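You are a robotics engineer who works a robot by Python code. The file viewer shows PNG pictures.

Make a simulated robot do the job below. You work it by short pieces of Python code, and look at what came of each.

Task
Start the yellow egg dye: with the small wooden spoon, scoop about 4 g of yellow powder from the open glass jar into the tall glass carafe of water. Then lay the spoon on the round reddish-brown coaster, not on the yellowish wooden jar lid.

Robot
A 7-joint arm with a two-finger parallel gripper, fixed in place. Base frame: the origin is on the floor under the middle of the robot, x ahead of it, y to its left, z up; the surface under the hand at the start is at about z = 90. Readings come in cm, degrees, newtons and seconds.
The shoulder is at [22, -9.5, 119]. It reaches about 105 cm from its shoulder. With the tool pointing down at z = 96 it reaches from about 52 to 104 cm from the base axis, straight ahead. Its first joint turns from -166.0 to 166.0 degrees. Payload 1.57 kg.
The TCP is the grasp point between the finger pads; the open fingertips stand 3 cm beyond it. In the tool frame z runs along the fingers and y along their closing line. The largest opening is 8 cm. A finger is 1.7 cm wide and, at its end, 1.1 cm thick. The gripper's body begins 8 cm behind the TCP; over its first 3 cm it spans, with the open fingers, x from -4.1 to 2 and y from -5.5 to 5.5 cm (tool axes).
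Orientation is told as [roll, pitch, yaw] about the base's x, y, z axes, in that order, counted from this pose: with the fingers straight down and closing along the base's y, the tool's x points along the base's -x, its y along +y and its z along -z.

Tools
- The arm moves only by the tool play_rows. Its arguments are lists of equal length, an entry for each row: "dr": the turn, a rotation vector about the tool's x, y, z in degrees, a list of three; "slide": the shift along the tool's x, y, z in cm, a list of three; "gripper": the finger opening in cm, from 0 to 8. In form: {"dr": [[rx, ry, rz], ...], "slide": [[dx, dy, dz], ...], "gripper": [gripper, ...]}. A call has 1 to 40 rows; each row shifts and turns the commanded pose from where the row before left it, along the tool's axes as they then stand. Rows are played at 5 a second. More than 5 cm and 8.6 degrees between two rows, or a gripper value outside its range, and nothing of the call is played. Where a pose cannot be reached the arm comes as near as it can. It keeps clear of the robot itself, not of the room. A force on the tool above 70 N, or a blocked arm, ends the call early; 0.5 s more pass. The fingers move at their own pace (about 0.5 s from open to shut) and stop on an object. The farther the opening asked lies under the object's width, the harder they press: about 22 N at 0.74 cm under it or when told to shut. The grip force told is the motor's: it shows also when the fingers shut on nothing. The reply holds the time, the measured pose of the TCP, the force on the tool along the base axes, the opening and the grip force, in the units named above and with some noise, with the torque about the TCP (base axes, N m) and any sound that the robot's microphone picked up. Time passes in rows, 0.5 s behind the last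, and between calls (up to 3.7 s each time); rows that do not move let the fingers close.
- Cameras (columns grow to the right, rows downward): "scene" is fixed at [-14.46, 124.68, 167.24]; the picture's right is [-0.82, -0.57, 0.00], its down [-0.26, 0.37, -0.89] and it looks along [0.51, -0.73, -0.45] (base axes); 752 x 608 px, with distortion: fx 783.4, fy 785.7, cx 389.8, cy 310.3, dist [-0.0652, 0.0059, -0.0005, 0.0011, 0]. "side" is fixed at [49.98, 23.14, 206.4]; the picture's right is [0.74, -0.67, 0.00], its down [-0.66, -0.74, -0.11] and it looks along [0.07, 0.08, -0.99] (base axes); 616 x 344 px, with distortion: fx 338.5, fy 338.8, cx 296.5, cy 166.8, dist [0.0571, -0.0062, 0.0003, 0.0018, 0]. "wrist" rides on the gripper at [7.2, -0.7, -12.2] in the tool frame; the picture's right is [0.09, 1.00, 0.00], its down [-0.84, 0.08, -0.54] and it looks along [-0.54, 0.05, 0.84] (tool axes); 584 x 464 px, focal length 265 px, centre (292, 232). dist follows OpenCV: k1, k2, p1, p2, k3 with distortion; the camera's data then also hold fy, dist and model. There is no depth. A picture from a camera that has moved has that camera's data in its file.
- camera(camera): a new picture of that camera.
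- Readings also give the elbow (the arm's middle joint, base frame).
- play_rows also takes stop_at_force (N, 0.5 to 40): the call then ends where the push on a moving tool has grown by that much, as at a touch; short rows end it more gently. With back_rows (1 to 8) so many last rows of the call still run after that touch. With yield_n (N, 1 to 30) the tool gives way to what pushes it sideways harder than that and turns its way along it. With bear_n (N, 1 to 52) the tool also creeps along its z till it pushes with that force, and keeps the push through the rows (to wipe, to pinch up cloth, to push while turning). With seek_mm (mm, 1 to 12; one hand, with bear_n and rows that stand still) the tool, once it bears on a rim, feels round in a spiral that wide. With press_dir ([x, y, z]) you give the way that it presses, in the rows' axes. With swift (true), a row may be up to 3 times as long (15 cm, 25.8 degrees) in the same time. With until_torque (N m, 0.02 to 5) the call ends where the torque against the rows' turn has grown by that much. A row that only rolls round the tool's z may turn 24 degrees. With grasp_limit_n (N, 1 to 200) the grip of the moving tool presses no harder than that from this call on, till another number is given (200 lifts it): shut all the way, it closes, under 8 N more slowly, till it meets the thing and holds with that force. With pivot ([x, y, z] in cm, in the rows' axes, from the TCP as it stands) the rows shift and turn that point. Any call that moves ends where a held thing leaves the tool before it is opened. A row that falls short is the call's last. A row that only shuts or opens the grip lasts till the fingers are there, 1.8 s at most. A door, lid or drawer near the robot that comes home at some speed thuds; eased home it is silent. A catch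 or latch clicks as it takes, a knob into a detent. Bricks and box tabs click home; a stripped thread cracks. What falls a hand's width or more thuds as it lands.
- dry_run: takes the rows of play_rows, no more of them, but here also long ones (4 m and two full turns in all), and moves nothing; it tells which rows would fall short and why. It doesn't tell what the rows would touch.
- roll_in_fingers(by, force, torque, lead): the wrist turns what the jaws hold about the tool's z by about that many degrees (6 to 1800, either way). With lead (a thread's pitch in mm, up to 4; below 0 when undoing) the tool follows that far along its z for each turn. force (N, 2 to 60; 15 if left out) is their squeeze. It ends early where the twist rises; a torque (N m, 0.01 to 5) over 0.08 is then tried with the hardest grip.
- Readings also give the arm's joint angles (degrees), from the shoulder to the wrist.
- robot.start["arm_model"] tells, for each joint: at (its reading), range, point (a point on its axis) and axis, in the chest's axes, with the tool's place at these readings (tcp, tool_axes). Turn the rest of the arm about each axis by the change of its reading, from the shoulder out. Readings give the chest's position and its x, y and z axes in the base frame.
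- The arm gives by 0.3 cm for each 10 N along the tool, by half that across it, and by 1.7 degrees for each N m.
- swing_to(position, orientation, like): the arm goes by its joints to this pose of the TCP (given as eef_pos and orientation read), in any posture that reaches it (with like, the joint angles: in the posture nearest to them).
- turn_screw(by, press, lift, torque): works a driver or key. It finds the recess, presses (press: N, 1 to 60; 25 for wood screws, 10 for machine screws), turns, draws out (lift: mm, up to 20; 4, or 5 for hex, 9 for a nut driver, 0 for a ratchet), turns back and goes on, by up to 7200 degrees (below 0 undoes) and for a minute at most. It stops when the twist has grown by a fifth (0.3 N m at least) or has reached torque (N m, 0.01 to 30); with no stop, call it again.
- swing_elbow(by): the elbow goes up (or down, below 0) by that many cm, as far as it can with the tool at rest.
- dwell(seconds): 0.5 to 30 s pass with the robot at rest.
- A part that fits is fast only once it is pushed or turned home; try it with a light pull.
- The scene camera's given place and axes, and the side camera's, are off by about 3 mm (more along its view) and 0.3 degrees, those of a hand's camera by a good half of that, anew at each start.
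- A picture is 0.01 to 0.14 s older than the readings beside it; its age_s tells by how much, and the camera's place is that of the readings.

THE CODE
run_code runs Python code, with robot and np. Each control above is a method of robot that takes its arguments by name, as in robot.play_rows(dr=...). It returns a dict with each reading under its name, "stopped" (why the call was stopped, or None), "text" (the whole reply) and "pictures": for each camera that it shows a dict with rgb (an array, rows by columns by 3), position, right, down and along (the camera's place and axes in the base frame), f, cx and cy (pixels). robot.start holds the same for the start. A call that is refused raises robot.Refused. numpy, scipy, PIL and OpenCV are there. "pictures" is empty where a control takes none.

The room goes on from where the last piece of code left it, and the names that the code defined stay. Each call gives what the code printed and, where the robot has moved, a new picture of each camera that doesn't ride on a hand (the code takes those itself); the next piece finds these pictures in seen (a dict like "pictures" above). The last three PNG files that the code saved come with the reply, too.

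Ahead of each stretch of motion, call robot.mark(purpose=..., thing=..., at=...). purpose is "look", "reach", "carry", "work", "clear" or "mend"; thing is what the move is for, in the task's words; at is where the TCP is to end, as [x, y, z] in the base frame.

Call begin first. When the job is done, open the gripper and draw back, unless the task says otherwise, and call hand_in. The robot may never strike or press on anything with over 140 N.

Request:
begin()

```text
The code runs in /workdir/runs/start0.
clock: 0.0
eef_pos: [48.84, 10.53, 140.36]
orientation: [0.0, -0.1, 0.0]
contact_force: [0.6, 0.3, -0.4]
moment: [-0.01, 0.02, 0.01]
opening: 8.03
grip_force: 0.1
joint angles: [-21.0, -12.8, 12.4, 107.5, -29.2, 102.6, 0.9]
elbow: [16.28, -10.62, 162.01]
chest position: [22.03, -0.0, 118.9]
chest axes: [[1.0, -0.0002, -0.0007], [0.0002, 1.0, 0.0003], [0.0007, -0.0003, 1.0]]
at 0 s; pictures: scene, side
```

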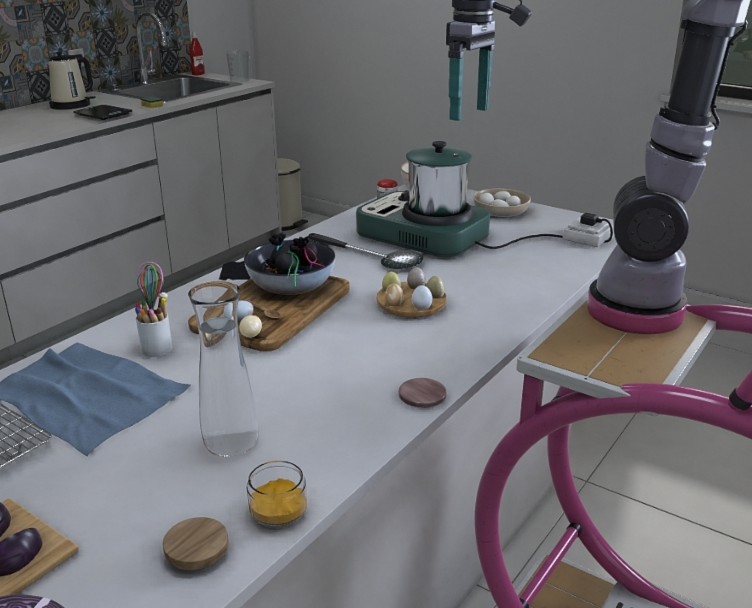

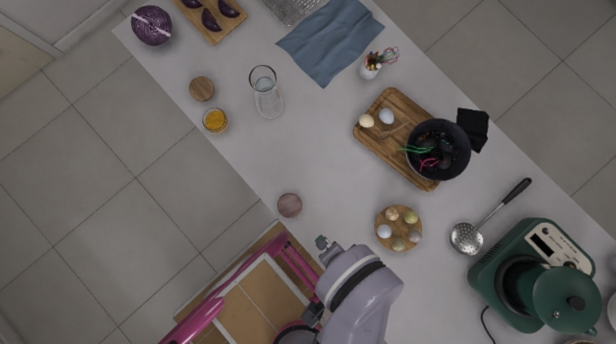

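```python
import cv2, numpy as np
from PIL import Image
print(robot.start.keys())
print(robot.start['arm_model'])
P=robot.start['pictures']
for k,v in P.items():
    print(k,{a:b for a,b in v.items() if a!='rgb'})
def crop(rgb,box,s,name):
    im=Image.fromarray(rgb).crop(box); im=im.resize((im.width*s,im.height*s),Image.BICUBIC); im.save(name)
w=robot.camera(camera='wrist')
print({a:b for a,b in w['pictures']['wrist'].items() if a!='rgb'})
crop(w['pictures']['wrist']['rgb'],(0,0,584,464),2,'w.png')
crop(P['scene']['rgb'],(170,220,370,370),6,'a.png')
crop(P['side']['rgb'],(340,70,490,200),7,'b.png')
```

```text
dict_keys(['stopped', 'text', 'clock', 'eef_pos', 'orientation', 'contact_force', 'moment', 'opening', 'grip_force', 'joint angles', 'elbow', 'chest position', 'chest axes', 'pictures', 'arm_model'])
{'at': [-20.96, -12.79, 12.43, 107.48, -29.24, 102.61, 0.88], 'range': [[-164.0, 164.0], [-84.0, 118.0], [-147.0, 147.0], [2.0, 147.0], [-164.0, 164.0], [-164.0, 164.0], [-172.0, 172.0]], 'point': [[-0.07, -9.47, -14.93], [-0.08, -9.46, 0.07], [-2.79, -10.49, 12.78], [-5.8, -10.69, 43.32], [4.71, -3.67, 46.29], [26.64, 10.49, 44.03], [26.64, 10.49, 37.03]], 'axis': [[0.0007, -0.0003, -1.0], [-0.3578, 0.9338, -0.0005], [-0.2074, -0.0789, 0.9751], [-0.5453, 0.8368, -0.0483], [0.8369, 0.5404, -0.0863], [-0.013, 0.8656, -0.5006], [0.0005, -0.0005, -1.0]], 'slides': [False, False, False, False, False, False, False], 'tcp': [26.65, 10.48, 21.53], 'tool_axes': [[-1.0, 0.0001, -0.0005], [0.0001, 1.0, -0.0005], [0.0005, -0.0005, -1.0]]}
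scene {'position': array([-14.46, 124.68, 167.24]), 'right': array([-0.8191, -0.5737,  0.    ]), 'down': array([-0.2588,  0.3695, -0.8925]), 'along': array([ 0.512 , -0.731 , -0.4511]), 'f': 783.4, 'cx': 389.8, 'cy': 310.3, 'fy': 785.7, 'dist': array([-0.0652,  0.0059, -0.0005,  0.0011,  0.    ]), 'model': 'radial', 'age_s': 0.103}
wrist {'position': array([ 41.58,   9.74, 152.38]), 'right': array([-0.0922,  0.9958,  0.0016]), 'down': array([0.8371, 0.0766, 0.5417]), 'along': array([ 0.5393,  0.0513, -0.8405]), 'f': 265.1, 'cx': 292.0, 'cy': 232.0, 'age_s': 0.027}
side {'position': array([ 49.98,  23.14, 206.4 ]), 'right': array([ 0.7438, -0.6684,  0.    ]), 'down': array([-0.6644, -0.7393, -0.1094]), 'along': array([ 0.0731,  0.0813, -0.994 ]), 'f': 338.5, 'cx': 296.5, 'cy': 166.8, 'fy': 338.8, 'dist': array([ 0.0571, -0.0062,  0.0003,  0.0018,  0.    ]), 'model': 'radial', 'age_s': 0.08}
{'position': array([ 41.58,   9.74, 152.38]), 'right': array([-0.0922,  0.9958,  0.0016]), 'down': array([0.8371, 0.0766, 0.5417]), 'along': array([ 0.5393,  0.0513, -0.8405]), 'f': 265.1, 'cx': 292.0, 'cy': 232.0, 'age_s': 0.027}
at 0 s; pictures: w.png, a.png, b.png
```

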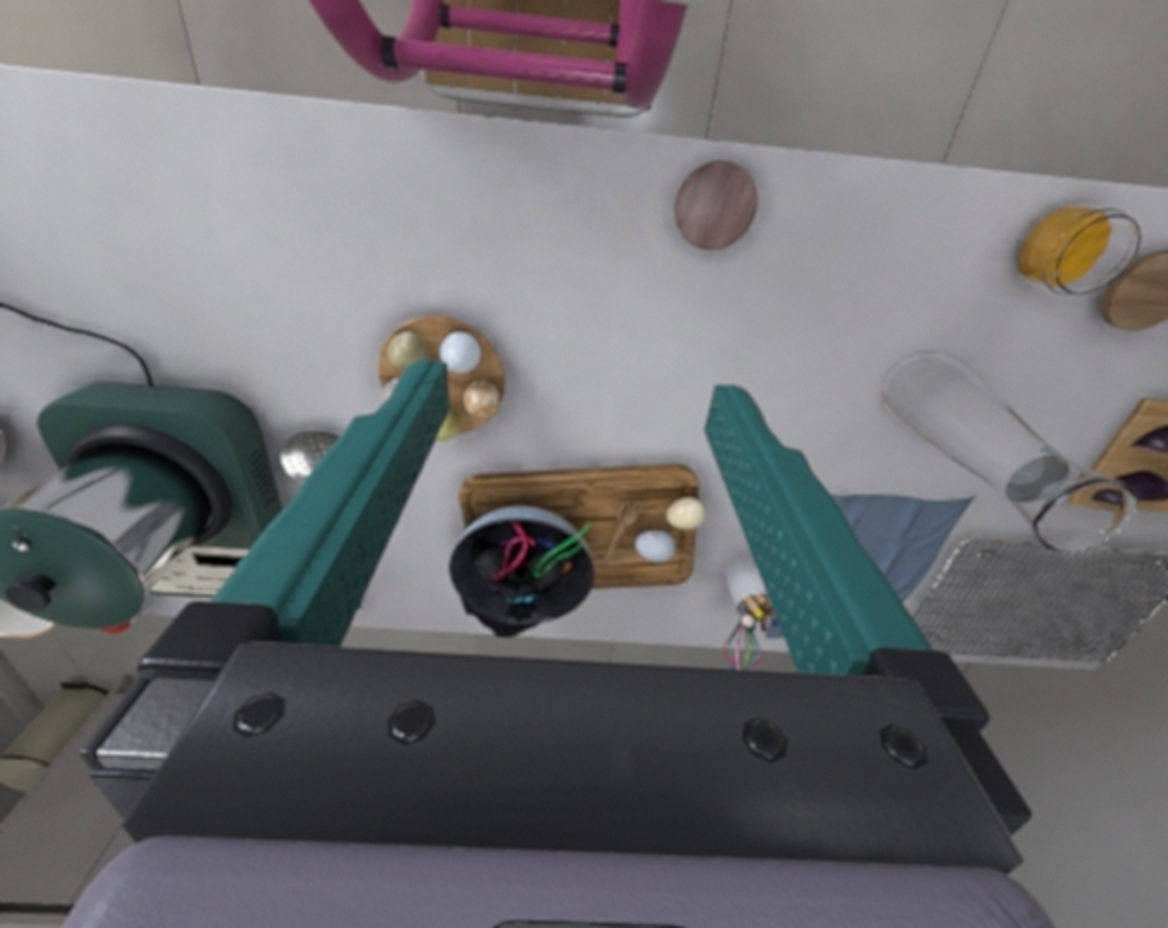

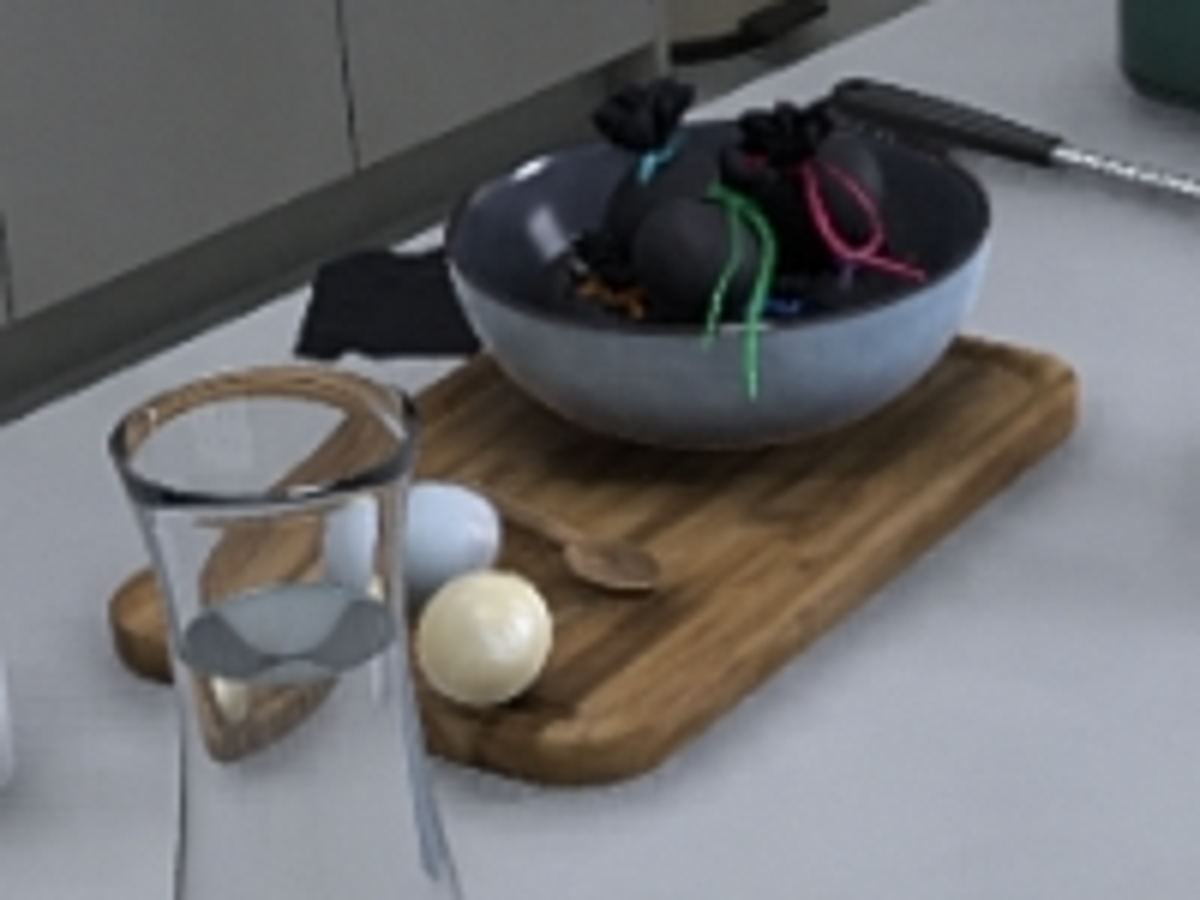

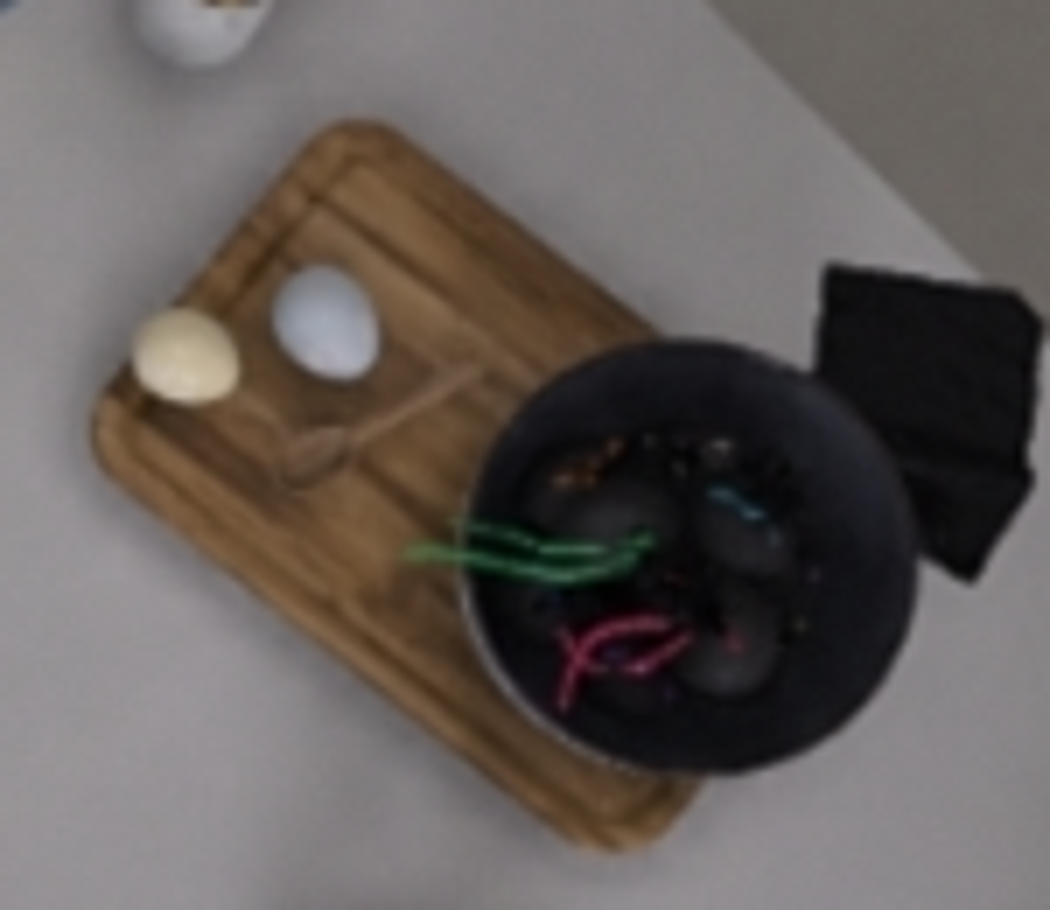

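```python
def avg(cam,n=8):
    L=[robot.camera(camera=cam)['pictures'][cam] for _ in range(n)]
    c=dict(L[-1]); c['rgb']=np.clip(np.mean([l['rgb'].astype(float) for l in L],0)+.5,0,255).astype(np.uint8)
    for k in ('position','right','down','along'): c[k]=np.mean([l[k] for l in L],0)
    return c
def KD(c):
    K=np.array([[c['f'],0,c['cx']],[0,c.get('fy',c['f']),c['cy']],[0,0,1.]]); D=np.array(c.get('dist',np.zeros(5)),float); return K,D
def ray(c,u,v):
    K,D=KD(c); p=cv2.undistortPoints(np.array([[[u,v]]],float),K,D)[0,0]
    d=p[0]*c['right']+p[1]*c['down']+c['along']; return np.array(c['position'],float),d/np.linalg.norm(d)
def onz(c,u,v,z):
    o,d=ray(c,u,v); return o+d*(z-o[2])/d[2]
def proj(c,X):
    X=np.atleast_2d(np.array(X,float)); R=np.array([c['right'],c['down'],c['along']]); Y=(X-c['position'])@R.T
    K,D=KD(c); return cv2.projectPoints(Y,np.zeros(3),np.zeros(3),K,D)[0][:,0]
def tri(obs):
    A=np.zeros((3,3));b=np.zeros(3)
    for c,u,v in obs:
        o,d=ray(c,u,v);M=np.eye(3)-np.outer(d,d);A+=M;b+=M@o
    X=np.linalg.solve(A,b)
    return X,[np.round(proj(c,X)[0]-[u,v],1) for c,u,v in obs]
from PIL import ImageDraw
def view(c,box,s,name,curves=(),gain=1.0,grid=10):
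    rgb=np.clip(c['rgb'].astype(float)*gain,0,255).astype(np.uint8)
    im=Image.fromarray(rgb).crop(box); im=im.resize((im.width*s,im.height*s),Image.BICUBIC)
    d=ImageDraw.Draw(im)
    f=lambda p:((p[0]+.5-box[0])*s,(p[1]+.5-box[1])*s)
    if grid:
        for u in range((box[0]//grid+1)*grid,box[2],grid):
            x=f((u,0))[0]; d.line([(x,0),(x,8)],fill=(255,255,0)); d.text((x+2,8),str(u),fill=(255,255,0))
        for v in range((box[1]//grid+1)*grid,box[3],grid):
            y=f((0,v))[1]; d.line([(0,y),(8,y)],fill=(255,255,0)); d.text((10,y-5),str(v),fill=(255,255,0))
    for X,col in curves:
        for p in proj(c,X):
            x,y=f(p); d.ellipse([x-1.2,y-1.2,x+1.2,y+1.2],fill=col)
    im.save(name); return im
S0=avg('scene');D0=avg('side');W0=avg('wrist')
view(S0,(230,440,330,540),10,'a.png')
view(D0,(180,55,300,145),9,'b.png')
view(W0,(490,85,584,175),10,'w.png')
```

```text
at 0 s; pictures: a.png, b.png, w.png
```

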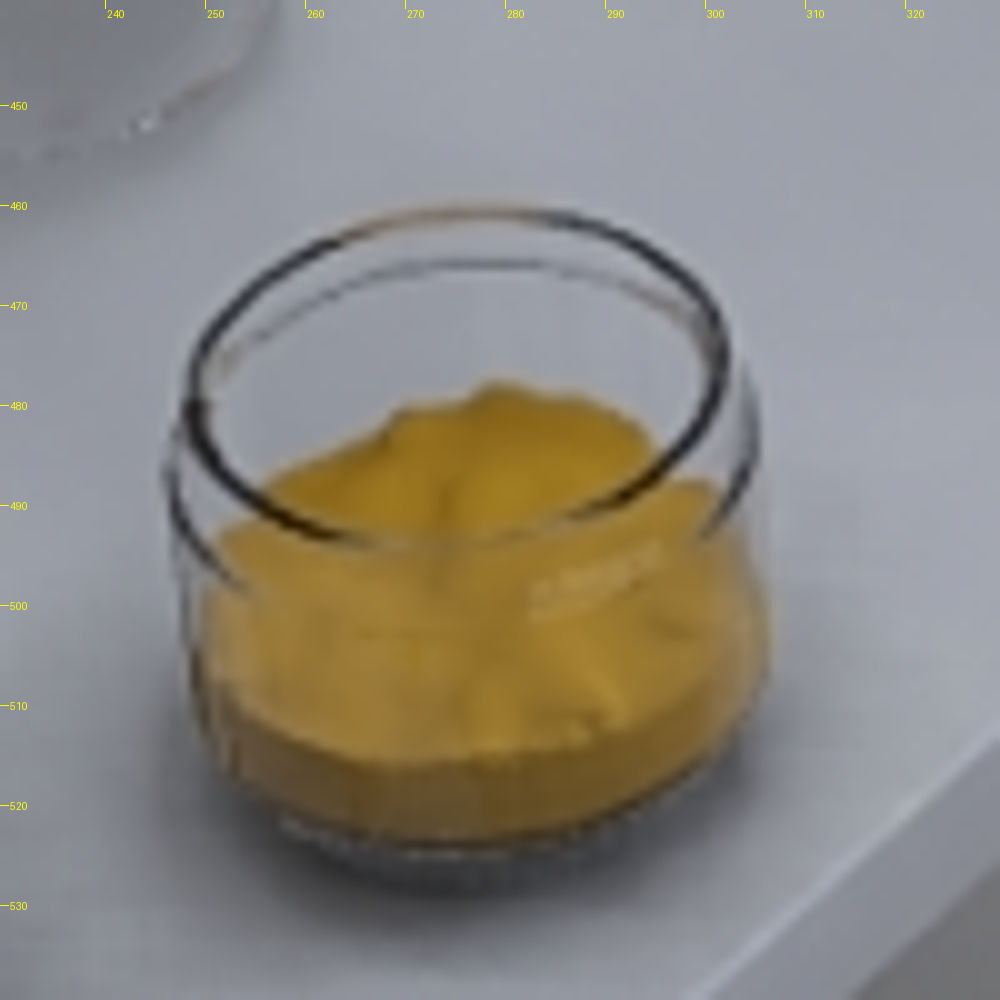

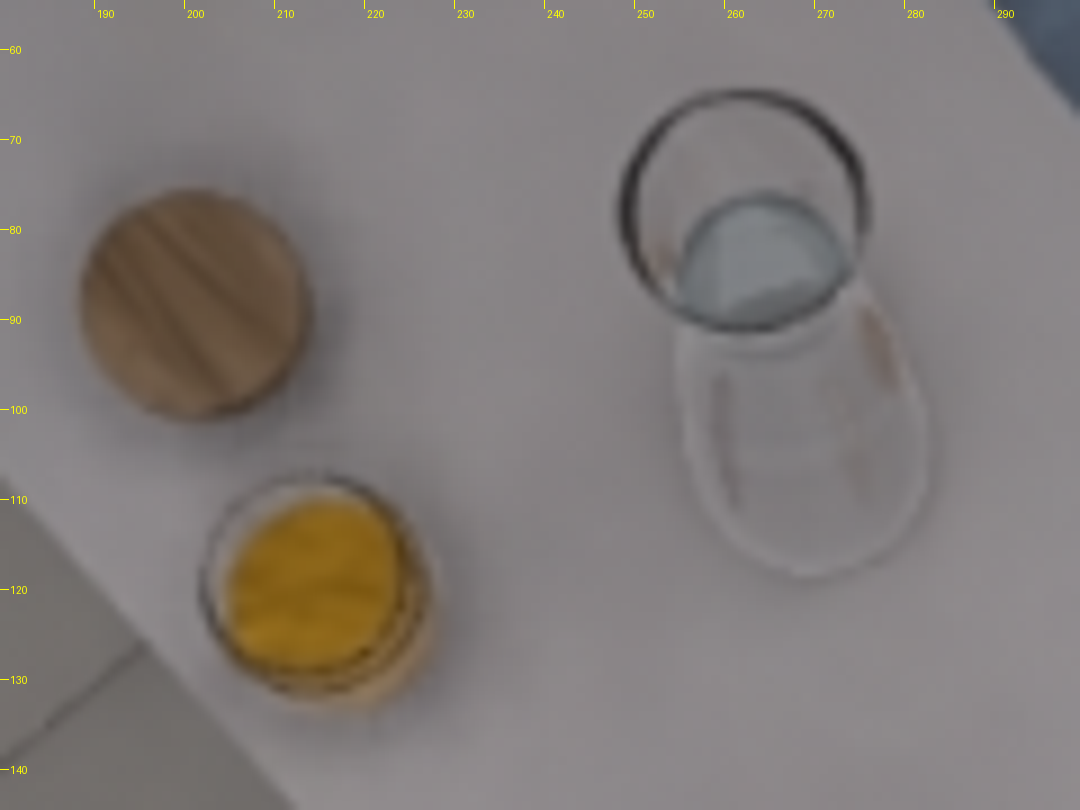

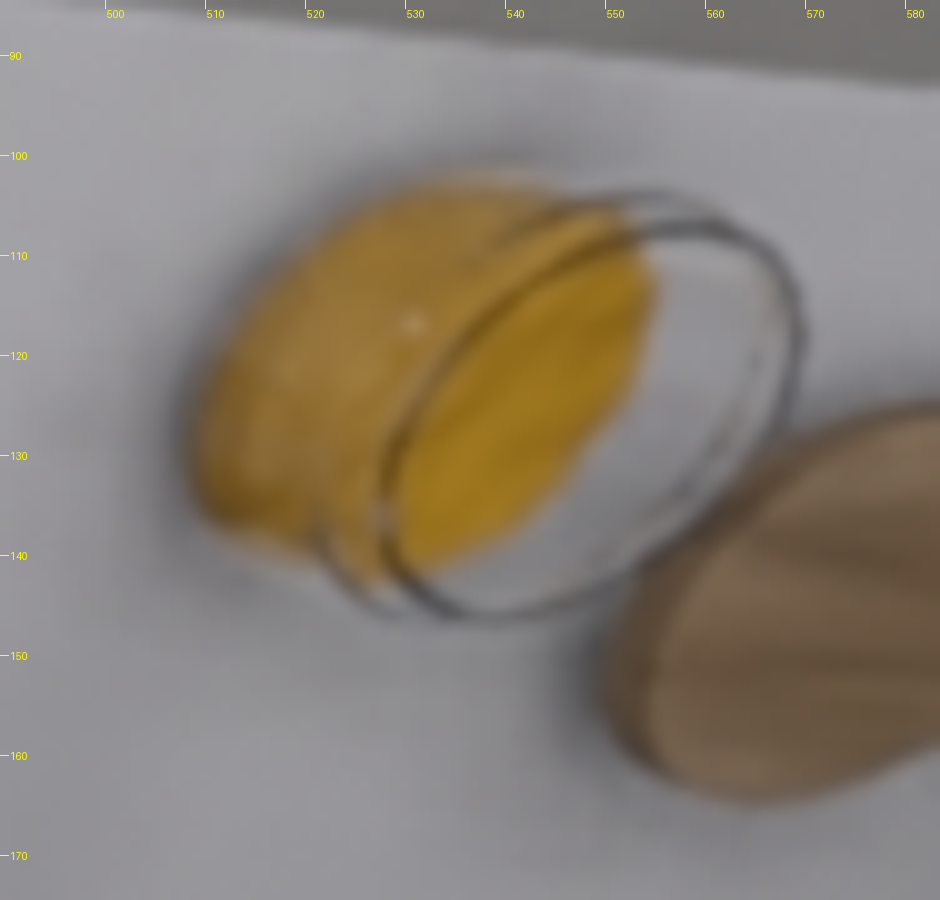

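```python
def side_by(ims,name):
    W=sum(i.width for i in ims);H=max(i.height for i in ims);o=Image.new('RGB',(W,H));x=0
    for i in ims:o.paste(i,(x,0));x+=i.width
    o.save(name)
side_by([view(S0,(180,270,250,340),9,'t.png'),view(W0,(500,220,580,290),9,'t.png')],'a.png')
side_by([view(S0,(390,365,455,420),8,'t.png'),view(W0,(330,75,390,130),8,'t.png'),view(D0,(270,185,310,225),11,'t.png')],'b.png')
side_by([view(S0,(235,290,290,330),11,'t.png',gain=1.6),view(W0,(290,240,340,295),10,'t.png',gain=1.6),view(D0,(370,105,420,150),10,'t.png',gain=1.6)],'w.png')
import os; os.remove('t.png')
```

```text
at 0 s; pictures: a.png, b.png, w.png
```

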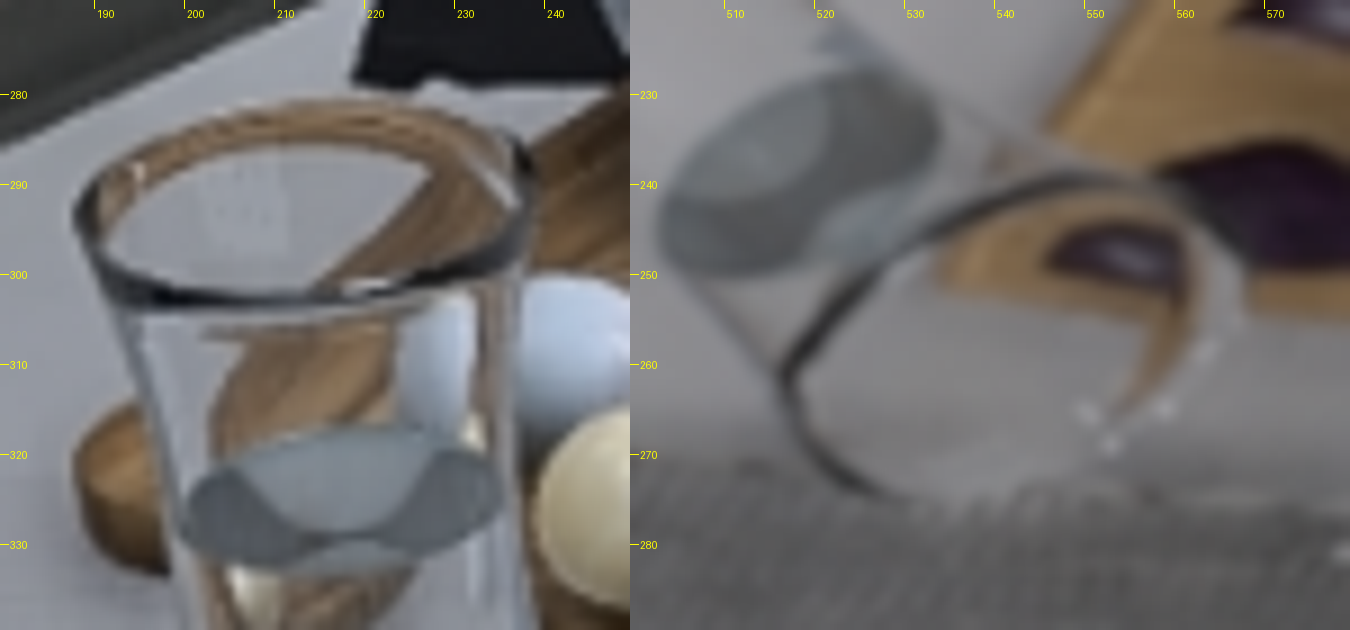

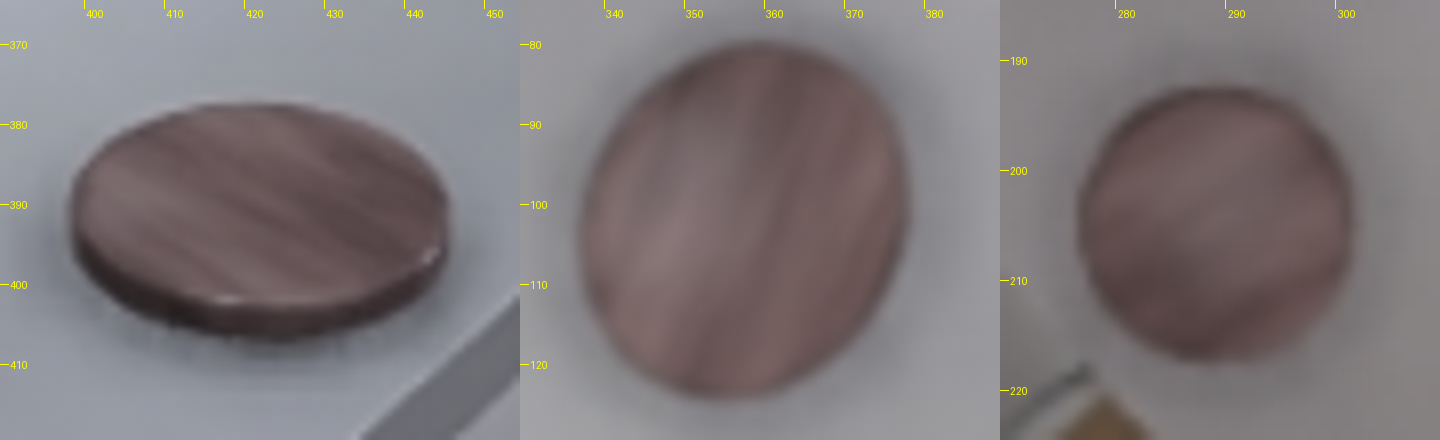

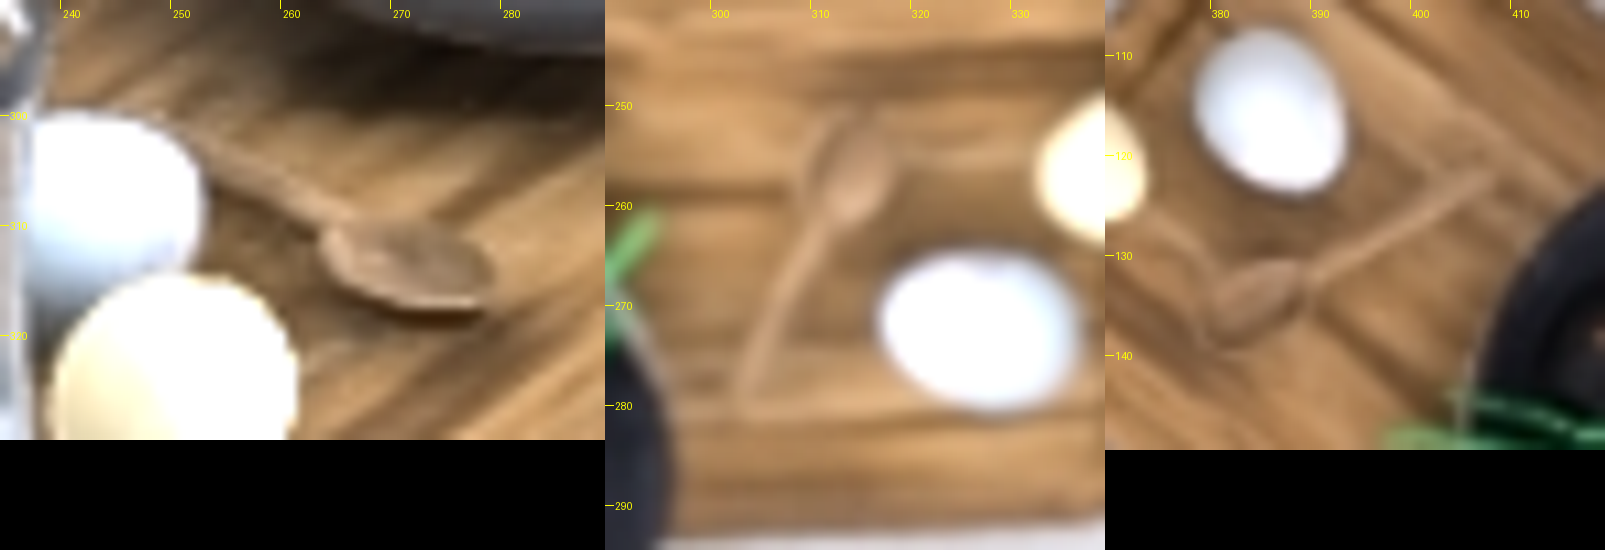

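```python
np.set_printoptions(precision=2,suppress=True)
F={'jar_rim':[(S0,275.3,477.3),(D0,213.6,119.3),(W0,548.5,126.7)],
'car_rim':[(S0,213.3,291.7),(D0,262.2,78),(W0,542,257.3)],
'coaster':[(S0,422,390),(D0,289.2,204.8),(W0,357.5,102.3)],
'egg_y':[(S0,250.3,325.8),(D0,366.2,120.4),(W0,342.6,256.2)],
'egg_b':[(S0,241.5,308.5),(D0,386,115.4),(W0,327,272.3)],
'sp_bowl':[(S0,271.5,313.5),(D0,384.5,134.7),(W0,314,256.3)],
'sp_tip':[(S0,279,316.5),(D0,379.5,138),(W0,316,250.5)],
'sp_end':[(D0,408.5,122.3),(W0,303,280.5)],
}
for k,o in F.items(): print(k,*tri(o))
for z in (92,92.5,93):
    print(z,onz(D0,408.5,122.3,z),onz(W0,303,280.5,z),onz(D0,379.5,138,z),onz(W0,316,250.5,z))
def circ(c,r,z,n=60):
    t=np.linspace(0,2*np.pi,n,endpoint=False);return np.c_[c[0]+r*np.cos(t),c[1]+r*np.sin(t),np.full(n,z)]
```

```text
jar_rim [48.28 62.2  96.64] [array([4. , 1.9]), array([ 0. , -0.2]), array([0.5, 2.7])]
car_rim [ 65.79  54.61 117.52] [array([2.8, 3. ]), array([ 0.1, -0. ]), array([1.7, 3.3])]
coaster [48.01 24.46 91.57] [array([3.3, 1. ]), array([0.3, 0.3]), array([1.4, 3.1])]
egg_y [86.23 28.3  94.27] [array([2.4, 2. ]), array([ 0.1, -0. ]), array([0.6, 2.1])]
egg_b [91.99 24.91 94.96] [array([2.1, 2.3]), array([0.4, 0.5]), array([1.1, 2.3])]
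sp_bowl [87.73 20.58 93.33] [array([2.4, 1.9]), array([0.2, 0.1]), array([0.8, 2.1])]
sp_tip [85.58 20.82 93.41] [array([1.8, 1.7]), array([0.1, 0.4]), array([0.7, 2.1])]
sp_end [96.7  18.3  93.03] [array([0.1, 0.1]), array([ 0.1, -0. ])]
92 [97.11 18.29 92.  ] [97.67 18.43 92.  ] [86.08 20.91 92.  ] [85.92 20.78 92.  ]
92.5 [96.91 18.31 92.5 ] [97.2  18.35 92.5 ] [85.93 20.92 92.5 ] [85.55 20.69 92.5 ]
93 [96.7  18.33 93.  ] [96.74 18.28 93.  ] [85.77 20.93 93.  ] [85.19 20.6  93.  ]
at 0 s; pictures: none, as the robot has not moved
```

```python
from scipy.spatial.transform import Rotation as Ro, Slerp
R0=np.diag([-1.,1,-1])
def Rof(o): return Ro.from_euler('xyz',o,degrees=True).as_matrix()@R0
def pose(r): return np.array(r['eef_pos'],float),Rof(r['orientation'])
def fingers(p,R,op):
    pts=[]
    for s in(-1,1):
        for x in(-.85,.85):
            for y in(0,1.1):
                pts.append([x,s*(op/2+y),3])
    return p+np.array(pts)@R.T
p,R=pose(robot.start)
fp=fingers(p,R,8.03)
view(S0,(430,10,540,130),8,'a.png',[(fp,'red')],gain=1.4)
view(D0,(300,220,380,290),10,'b.png',[(fp,'red')],gain=1.4)
view(W0,(160,160,420,300),5,'w.png',[(fp,'red')],gain=1.2)
print(proj(W0,fp))
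```

```text
[[229.27 206.97]
 [211.75 205.56]
 [228.27 181.81]
 [209.74 180.22]
 [353.68 217.02]
 [370.26 218.36]
 [359.68 193.06]
 [377.16 194.56]]
at 0 s; pictures: a.png, b.png, w.png
```

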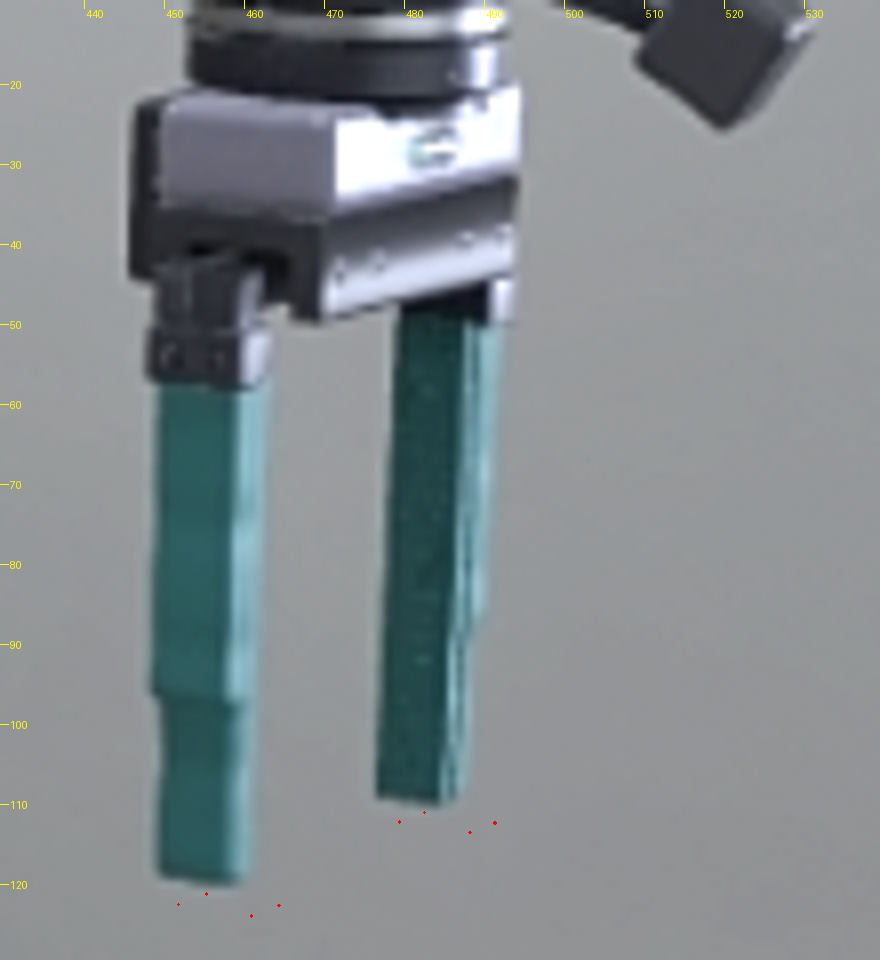

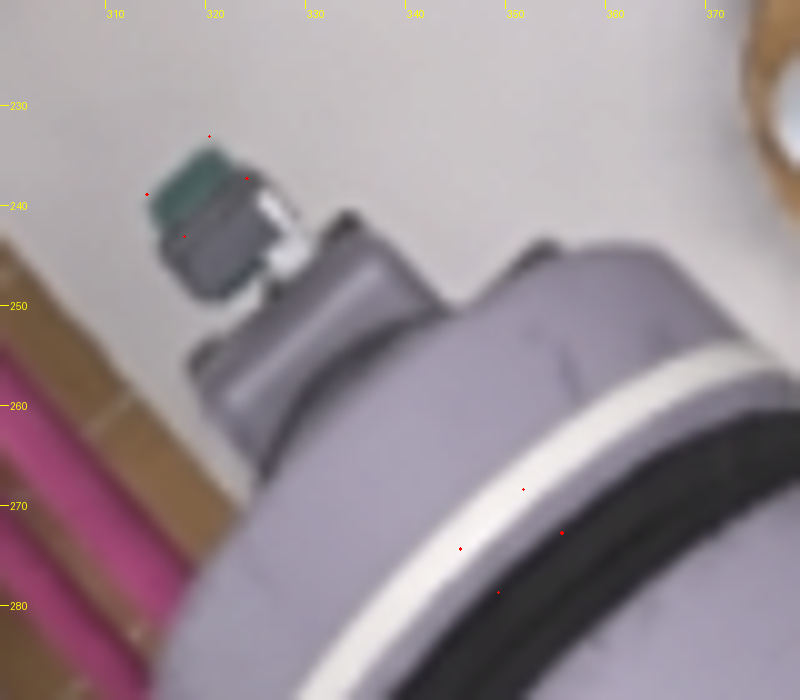

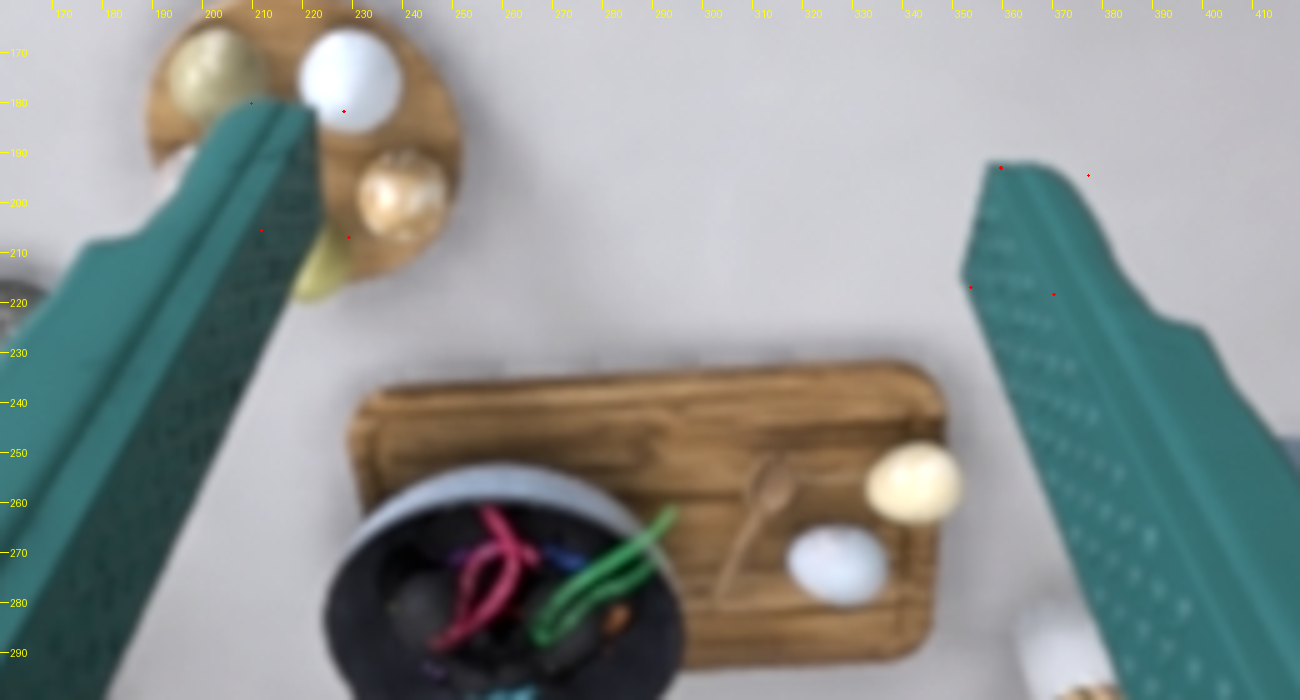

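```python
from scipy.optimize import least_squares
def adj(c,x):
    # x: shift (cam axes, cm), rotvec (cam axes, deg)
    R=np.array([c['right'],c['down'],c['along']]).T
    U,_,Vt=np.linalg.svd(R);R=U@Vt
    R2=R@Ro.from_rotvec(x[3:],degrees=True).as_matrix()
    d=dict(c);d['position']=c['position']+R@x[:3];d['right'],d['down'],d['along']=R2.T;return d
S0['k']=0;D0['k']=1;W0['k']=2
p,R=pose(robot.start)
T=lambda v:p+R@np.array(v,float)
# known points: fingertip corners
known=[(S0,T([-.85,-4.1,3]),476.3,109.3),(S0,T([.85,-4.1,3]),484.8,110.4),(S0,T([-.85,4.9,3]),448.8,119.2),(S0,T([.85,4.9,3]),457.8,120.3),
(W0,T([.85,-4.1,3]),222.5,180.8),(W0,T([.85,4.1,3]),357,191.7),(W0,T([-.85,4.1,3]),351.6,215),(W0,T([-.85,-4.1,3]),224,204.5)]
def BA(F,known,verbose=True):
    keys=list(F);X0=np.concatenate([tri(F[k])[0] for k in keys])
    sig=np.array([.3,.3,.5,.3,.3,.3]*2+[.18,.18,.25,.2,.2,.2])
    def res(x):
        cs=x[:18].reshape(3,6);r=[x[:18]/sig]
        for i,k in enumerate(keys):
            for c,u,v in F[k]: r.append((proj(adj(c,cs[c['k']]),x[18+3*i:21+3*i])[0]-[u,v])/.7)
        for c,X,u,v in known: r.append((proj(adj(c,cs[c['k']]),X)[0]-[u,v])/1.0)
        return np.concatenate(r)
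    s=least_squares(res,np.r_[np.zeros(18),X0])
    if verbose:
        print(s.x[:18].reshape(3,6),'rms',np.sqrt(np.mean(s.fun[18:]**2)))
        for i,k in enumerate(keys):print(k,s.x[18+3*i:21+3*i])
    return s.x[:18].reshape(3,6),{k:s.x[18+3*i:21+3*i] for i,k in enumerate(keys)}
CS,PT=BA(F,known)
S,D,W=adj(S0,CS[0]),adj(D0,CS[1]),adj(W0,CS[2])
def fitcirc(obs,x0):
    def res(x):
        r=[]
        for c,pts in obs:
            q=proj(c,circ(x[:2],x[3],x[2],1440))
            for u,v in pts:
                X=onz(c,u,v,x[2]); sg=np.sign(np.hypot(*(X[:2]-x[:2]))-x[3])
                r.append(sg*np.min(np.hypot(q[:,0]-u,q[:,1]-v)))
        return r
    s=least_squares(res,x0,diff_step=1e-3);return s.x,np.std(s.fun)
dish=fitcirc([(S,[(244,260),(334.5,254.5),(286,274.7),(261,271),(320,267.5)]),(D,[(406,150),(440,118),(470.5,150),(441,180)]),(W,[(224.3,283),(296.5,285),(260,259)])],[96,5,99,10]);print(dish)
x=dish[0];cd=circ(x[:2],x[3],x[2],100)
view(S,(220,220,360,360),7,'a.png',[(cd,'red')],gain=1.3)
view(W,(210,220,360,330),7,'w.png',[(cd,'red')],gain=1.3)
```

```text
[[ 0.23  0.15 -0.03 -0.17  0.19 -0.11]
 [-0.02  0.05  0.07 -0.09 -0.11  0.16]
 [ 0.22  0.08  0.02 -0.08  0.06  0.14]] rms 0.29480146286705133
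jar_rim [48.03 62.34 96.54]
car_rim [ 65.54  54.56 117.42]
coaster [47.71 24.55 91.27]
egg_y [85.86 28.31 94.1 ]
egg_b [91.58 24.88 94.81]
sp_bowl [87.35 20.59 93.14]
sp_tip [85.16 20.82 93.22]
sp_end [95.64 18.33 94.47]
(array([94.59,  6.29, 99.35,  9.94]), np.float64(0.2900903822411408))
at 0 s; pictures: a.png, w.png
```

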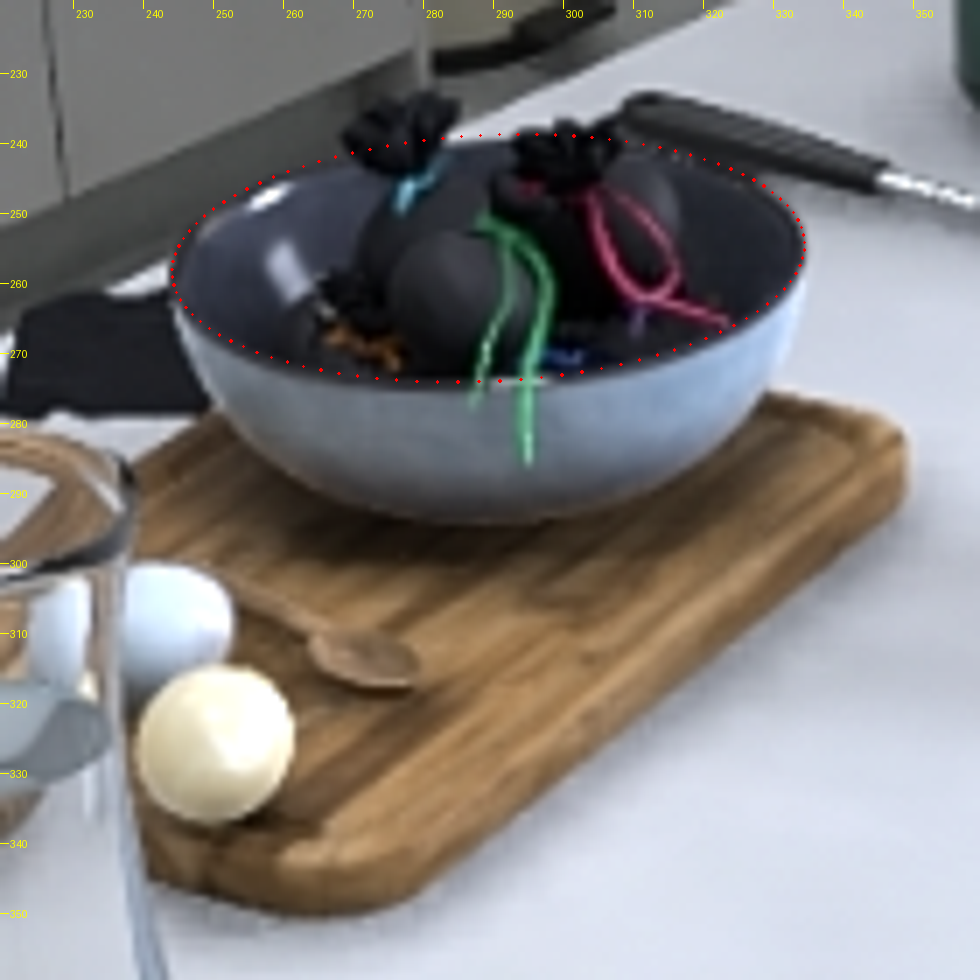

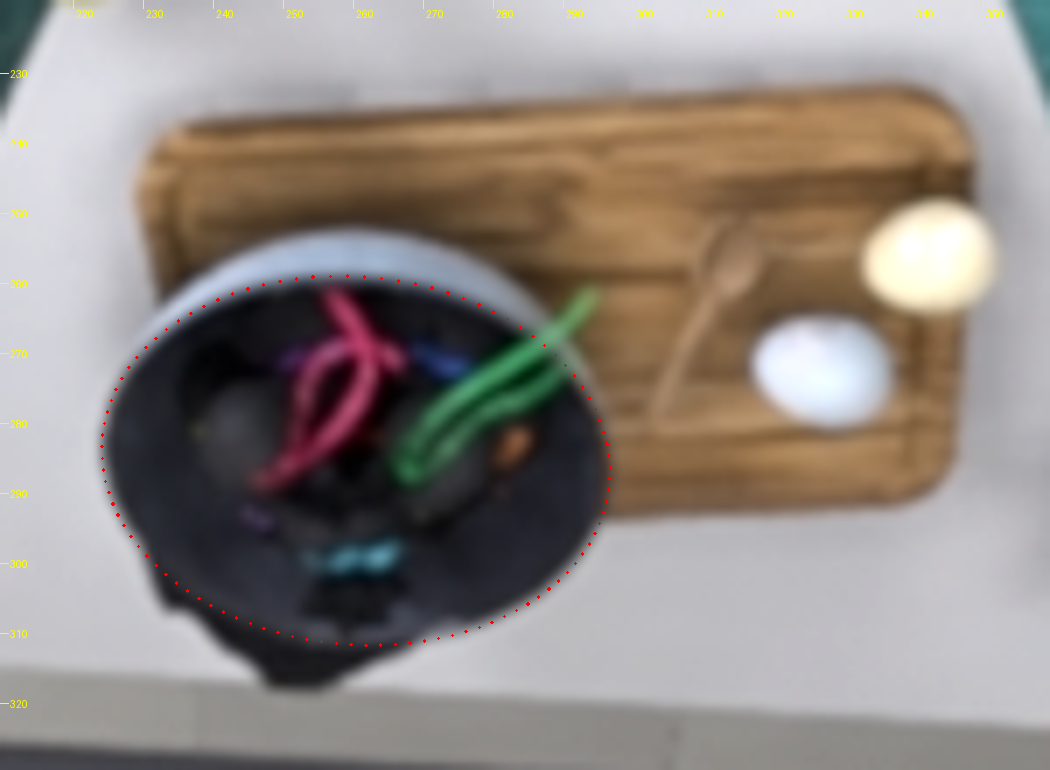

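```python
def toolpt(c,p,R,u,v,ax,val):
    o,d=ray(c,u,v);o=R.T@(o-p);d=R.T@d;return o+d*(val-o[ax])/d[ax]
for uv in [(222.5,180.8),(207,181.5),(186,206.5),(177,208),(160,232),(108,301),(357,191.7),(370,193.5),(391,222.5),(400,225),(420,254),(465,324)]:
    print(uv,toolpt(W,p,R,*uv,0,.85))
jar=fitcirc([(S,[(248.8,479),(301.5,475),(277,460.7),(275,494),(258,491),(292,489),(257,466),(294,465)]),(D,[(201.8,119),(213.5,107.3),(226,119.5),(214,131.5)]),(W,[(527.8,135),(569.3,118),(558,107.2),(539,146.3),(538,116.5),(560,136.5)])],[48,62.3,96.5,4]);print('jar',jar)
car=fitcirc([(S,[(188,293.5),(238.7,290),(213,280.8),(213,303)]),(D,[(248.3,78),(276.2,78),(262,64.4),(262,91.7)]),(W,[(516,262),(548,238.5),(568,252),(533,276)])],[65.5,54.5,117.4,3.6]);print('car',car)
coa=fitcirc([(S,[(398.3,390),(446,390),(421,377.2),(423,402.7)]),(D,[(276.6,205),(301.8,204),(289,192.2),(289,217.5)]),(W,[(337,103),(378,100),(359,79.8),(355,124.6)])],[47.7,24.5,91.2,4.3]);print('coa',coa)
J=jar[0]
cur=[(circ(J,J[3],J[2]),'red'),(circ(J,J[3]+.3,90.3),'cyan'),(circ(J,J[3]+.05,92.5),'lime'),(circ(J,J[3]+.05,93.5),'blue')]
view(S,(230,440,330,540),10,'a.png',cur)
view(W,(490,85,584,175),10,'w.png',cur)
# arm model
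AM=robot.start['arm_model'];CP=np.array(robot.start['chest position']);CA=np.array(robot.start['chest axes']).T
def fk(q):
    Rr=np.eye(3);t=np.zeros(3);pts=[]
    for i in range(7):
        a=np.array(AM['axis'][i]);a/=np.linalg.norm(a);pt=np.array(AM['point'][i])
        pts.append(CP+CA@(Rr@pt+t))
        Ri=Ro.from_rotvec(a*np.radians(q[i]-AM['at'][i])).as_matrix()
        t=t+Rr@(pt-Ri@pt);Rr=Rr@Ri
    return CP+CA@(Rr@np.array(AM['tcp'])+t),CA@Rr@np.array(AM['tool_axes']).T,np.array(pts)
print(fk(robot.start['joint angles']))
r=robot.dwell(seconds=5);print(r['text'])
```

```text
(222.5, 180.8) [ 0.85 -4.09  2.88]
(207, 181.5) [ 0.85 -4.92  2.59]
(186, 206.5) [ 0.85 -5.09 -0.61]
(177, 208) [ 0.85 -5.44 -0.83]
(160, 232) [ 0.85 -5.38 -2.92]
(108, 301) [ 0.85 -5.35 -6.63]
(357, 191.7) [0.85 4.07 2.93]
(370, 193.5) [0.85 4.86 2.82]
(391, 222.5) [ 0.85  5.05 -0.62]
(400, 225) [ 0.85  5.45 -0.8 ]
(420, 254) [ 0.85  5.48 -3.16]
(465, 324) [ 0.85  5.42 -6.72]
jar (array([48.13, 62.32, 96.57,  3.71]), np.float64(0.5879806203192374))
car (array([ 65.59,  54.49, 117.44,   3.85]), np.float64(0.7450887957293315))
coa (array([47.77, 24.51, 91.32,  4.24]), np.float64(0.2691903589462209))
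(array([ 48.68,  10.48, 140.41]), array([[-1.,  0., -0.],
       [ 0.,  1.,  0.],
       [ 0.,  0., -1.]]), array([[ 21.95,  -9.47, 103.97],
       [ 21.95,  -9.46, 118.97],
       [ 19.25, -10.5 , 131.68],
       [ 16.25, -10.71, 162.22],
       [ 26.77,  -3.69, 165.18],
       [ 48.69,  10.47, 162.91],
       [ 48.69,  10.47, 155.91]]))
clock: 5.0
eef_pos: [48.79, 10.52, 140.39]
orientation: [0.0, 0.0, 0.0]
contact_force: [0.1, -0.6, -0.1]
mean force: [-0.04, 0.04, 0.01]
moment: [-0.01, 0.0, 0.01]
opening: 8.03
grip_force: 0.0
joint angles: [-21.0, -12.8, 12.4, 107.5, -29.2, 102.7, 0.8]
elbow: [16.38, -11.08, 162.05]
chest position: [22.03, -0.0, 118.9]
chest axes: [[1.0, 0.0, -0.0007], [0.0, 1.0, 0.0003], [0.0007, -0.0003, 1.0]]
at 5 s; pictures: scene, side, a.png, w.png
```

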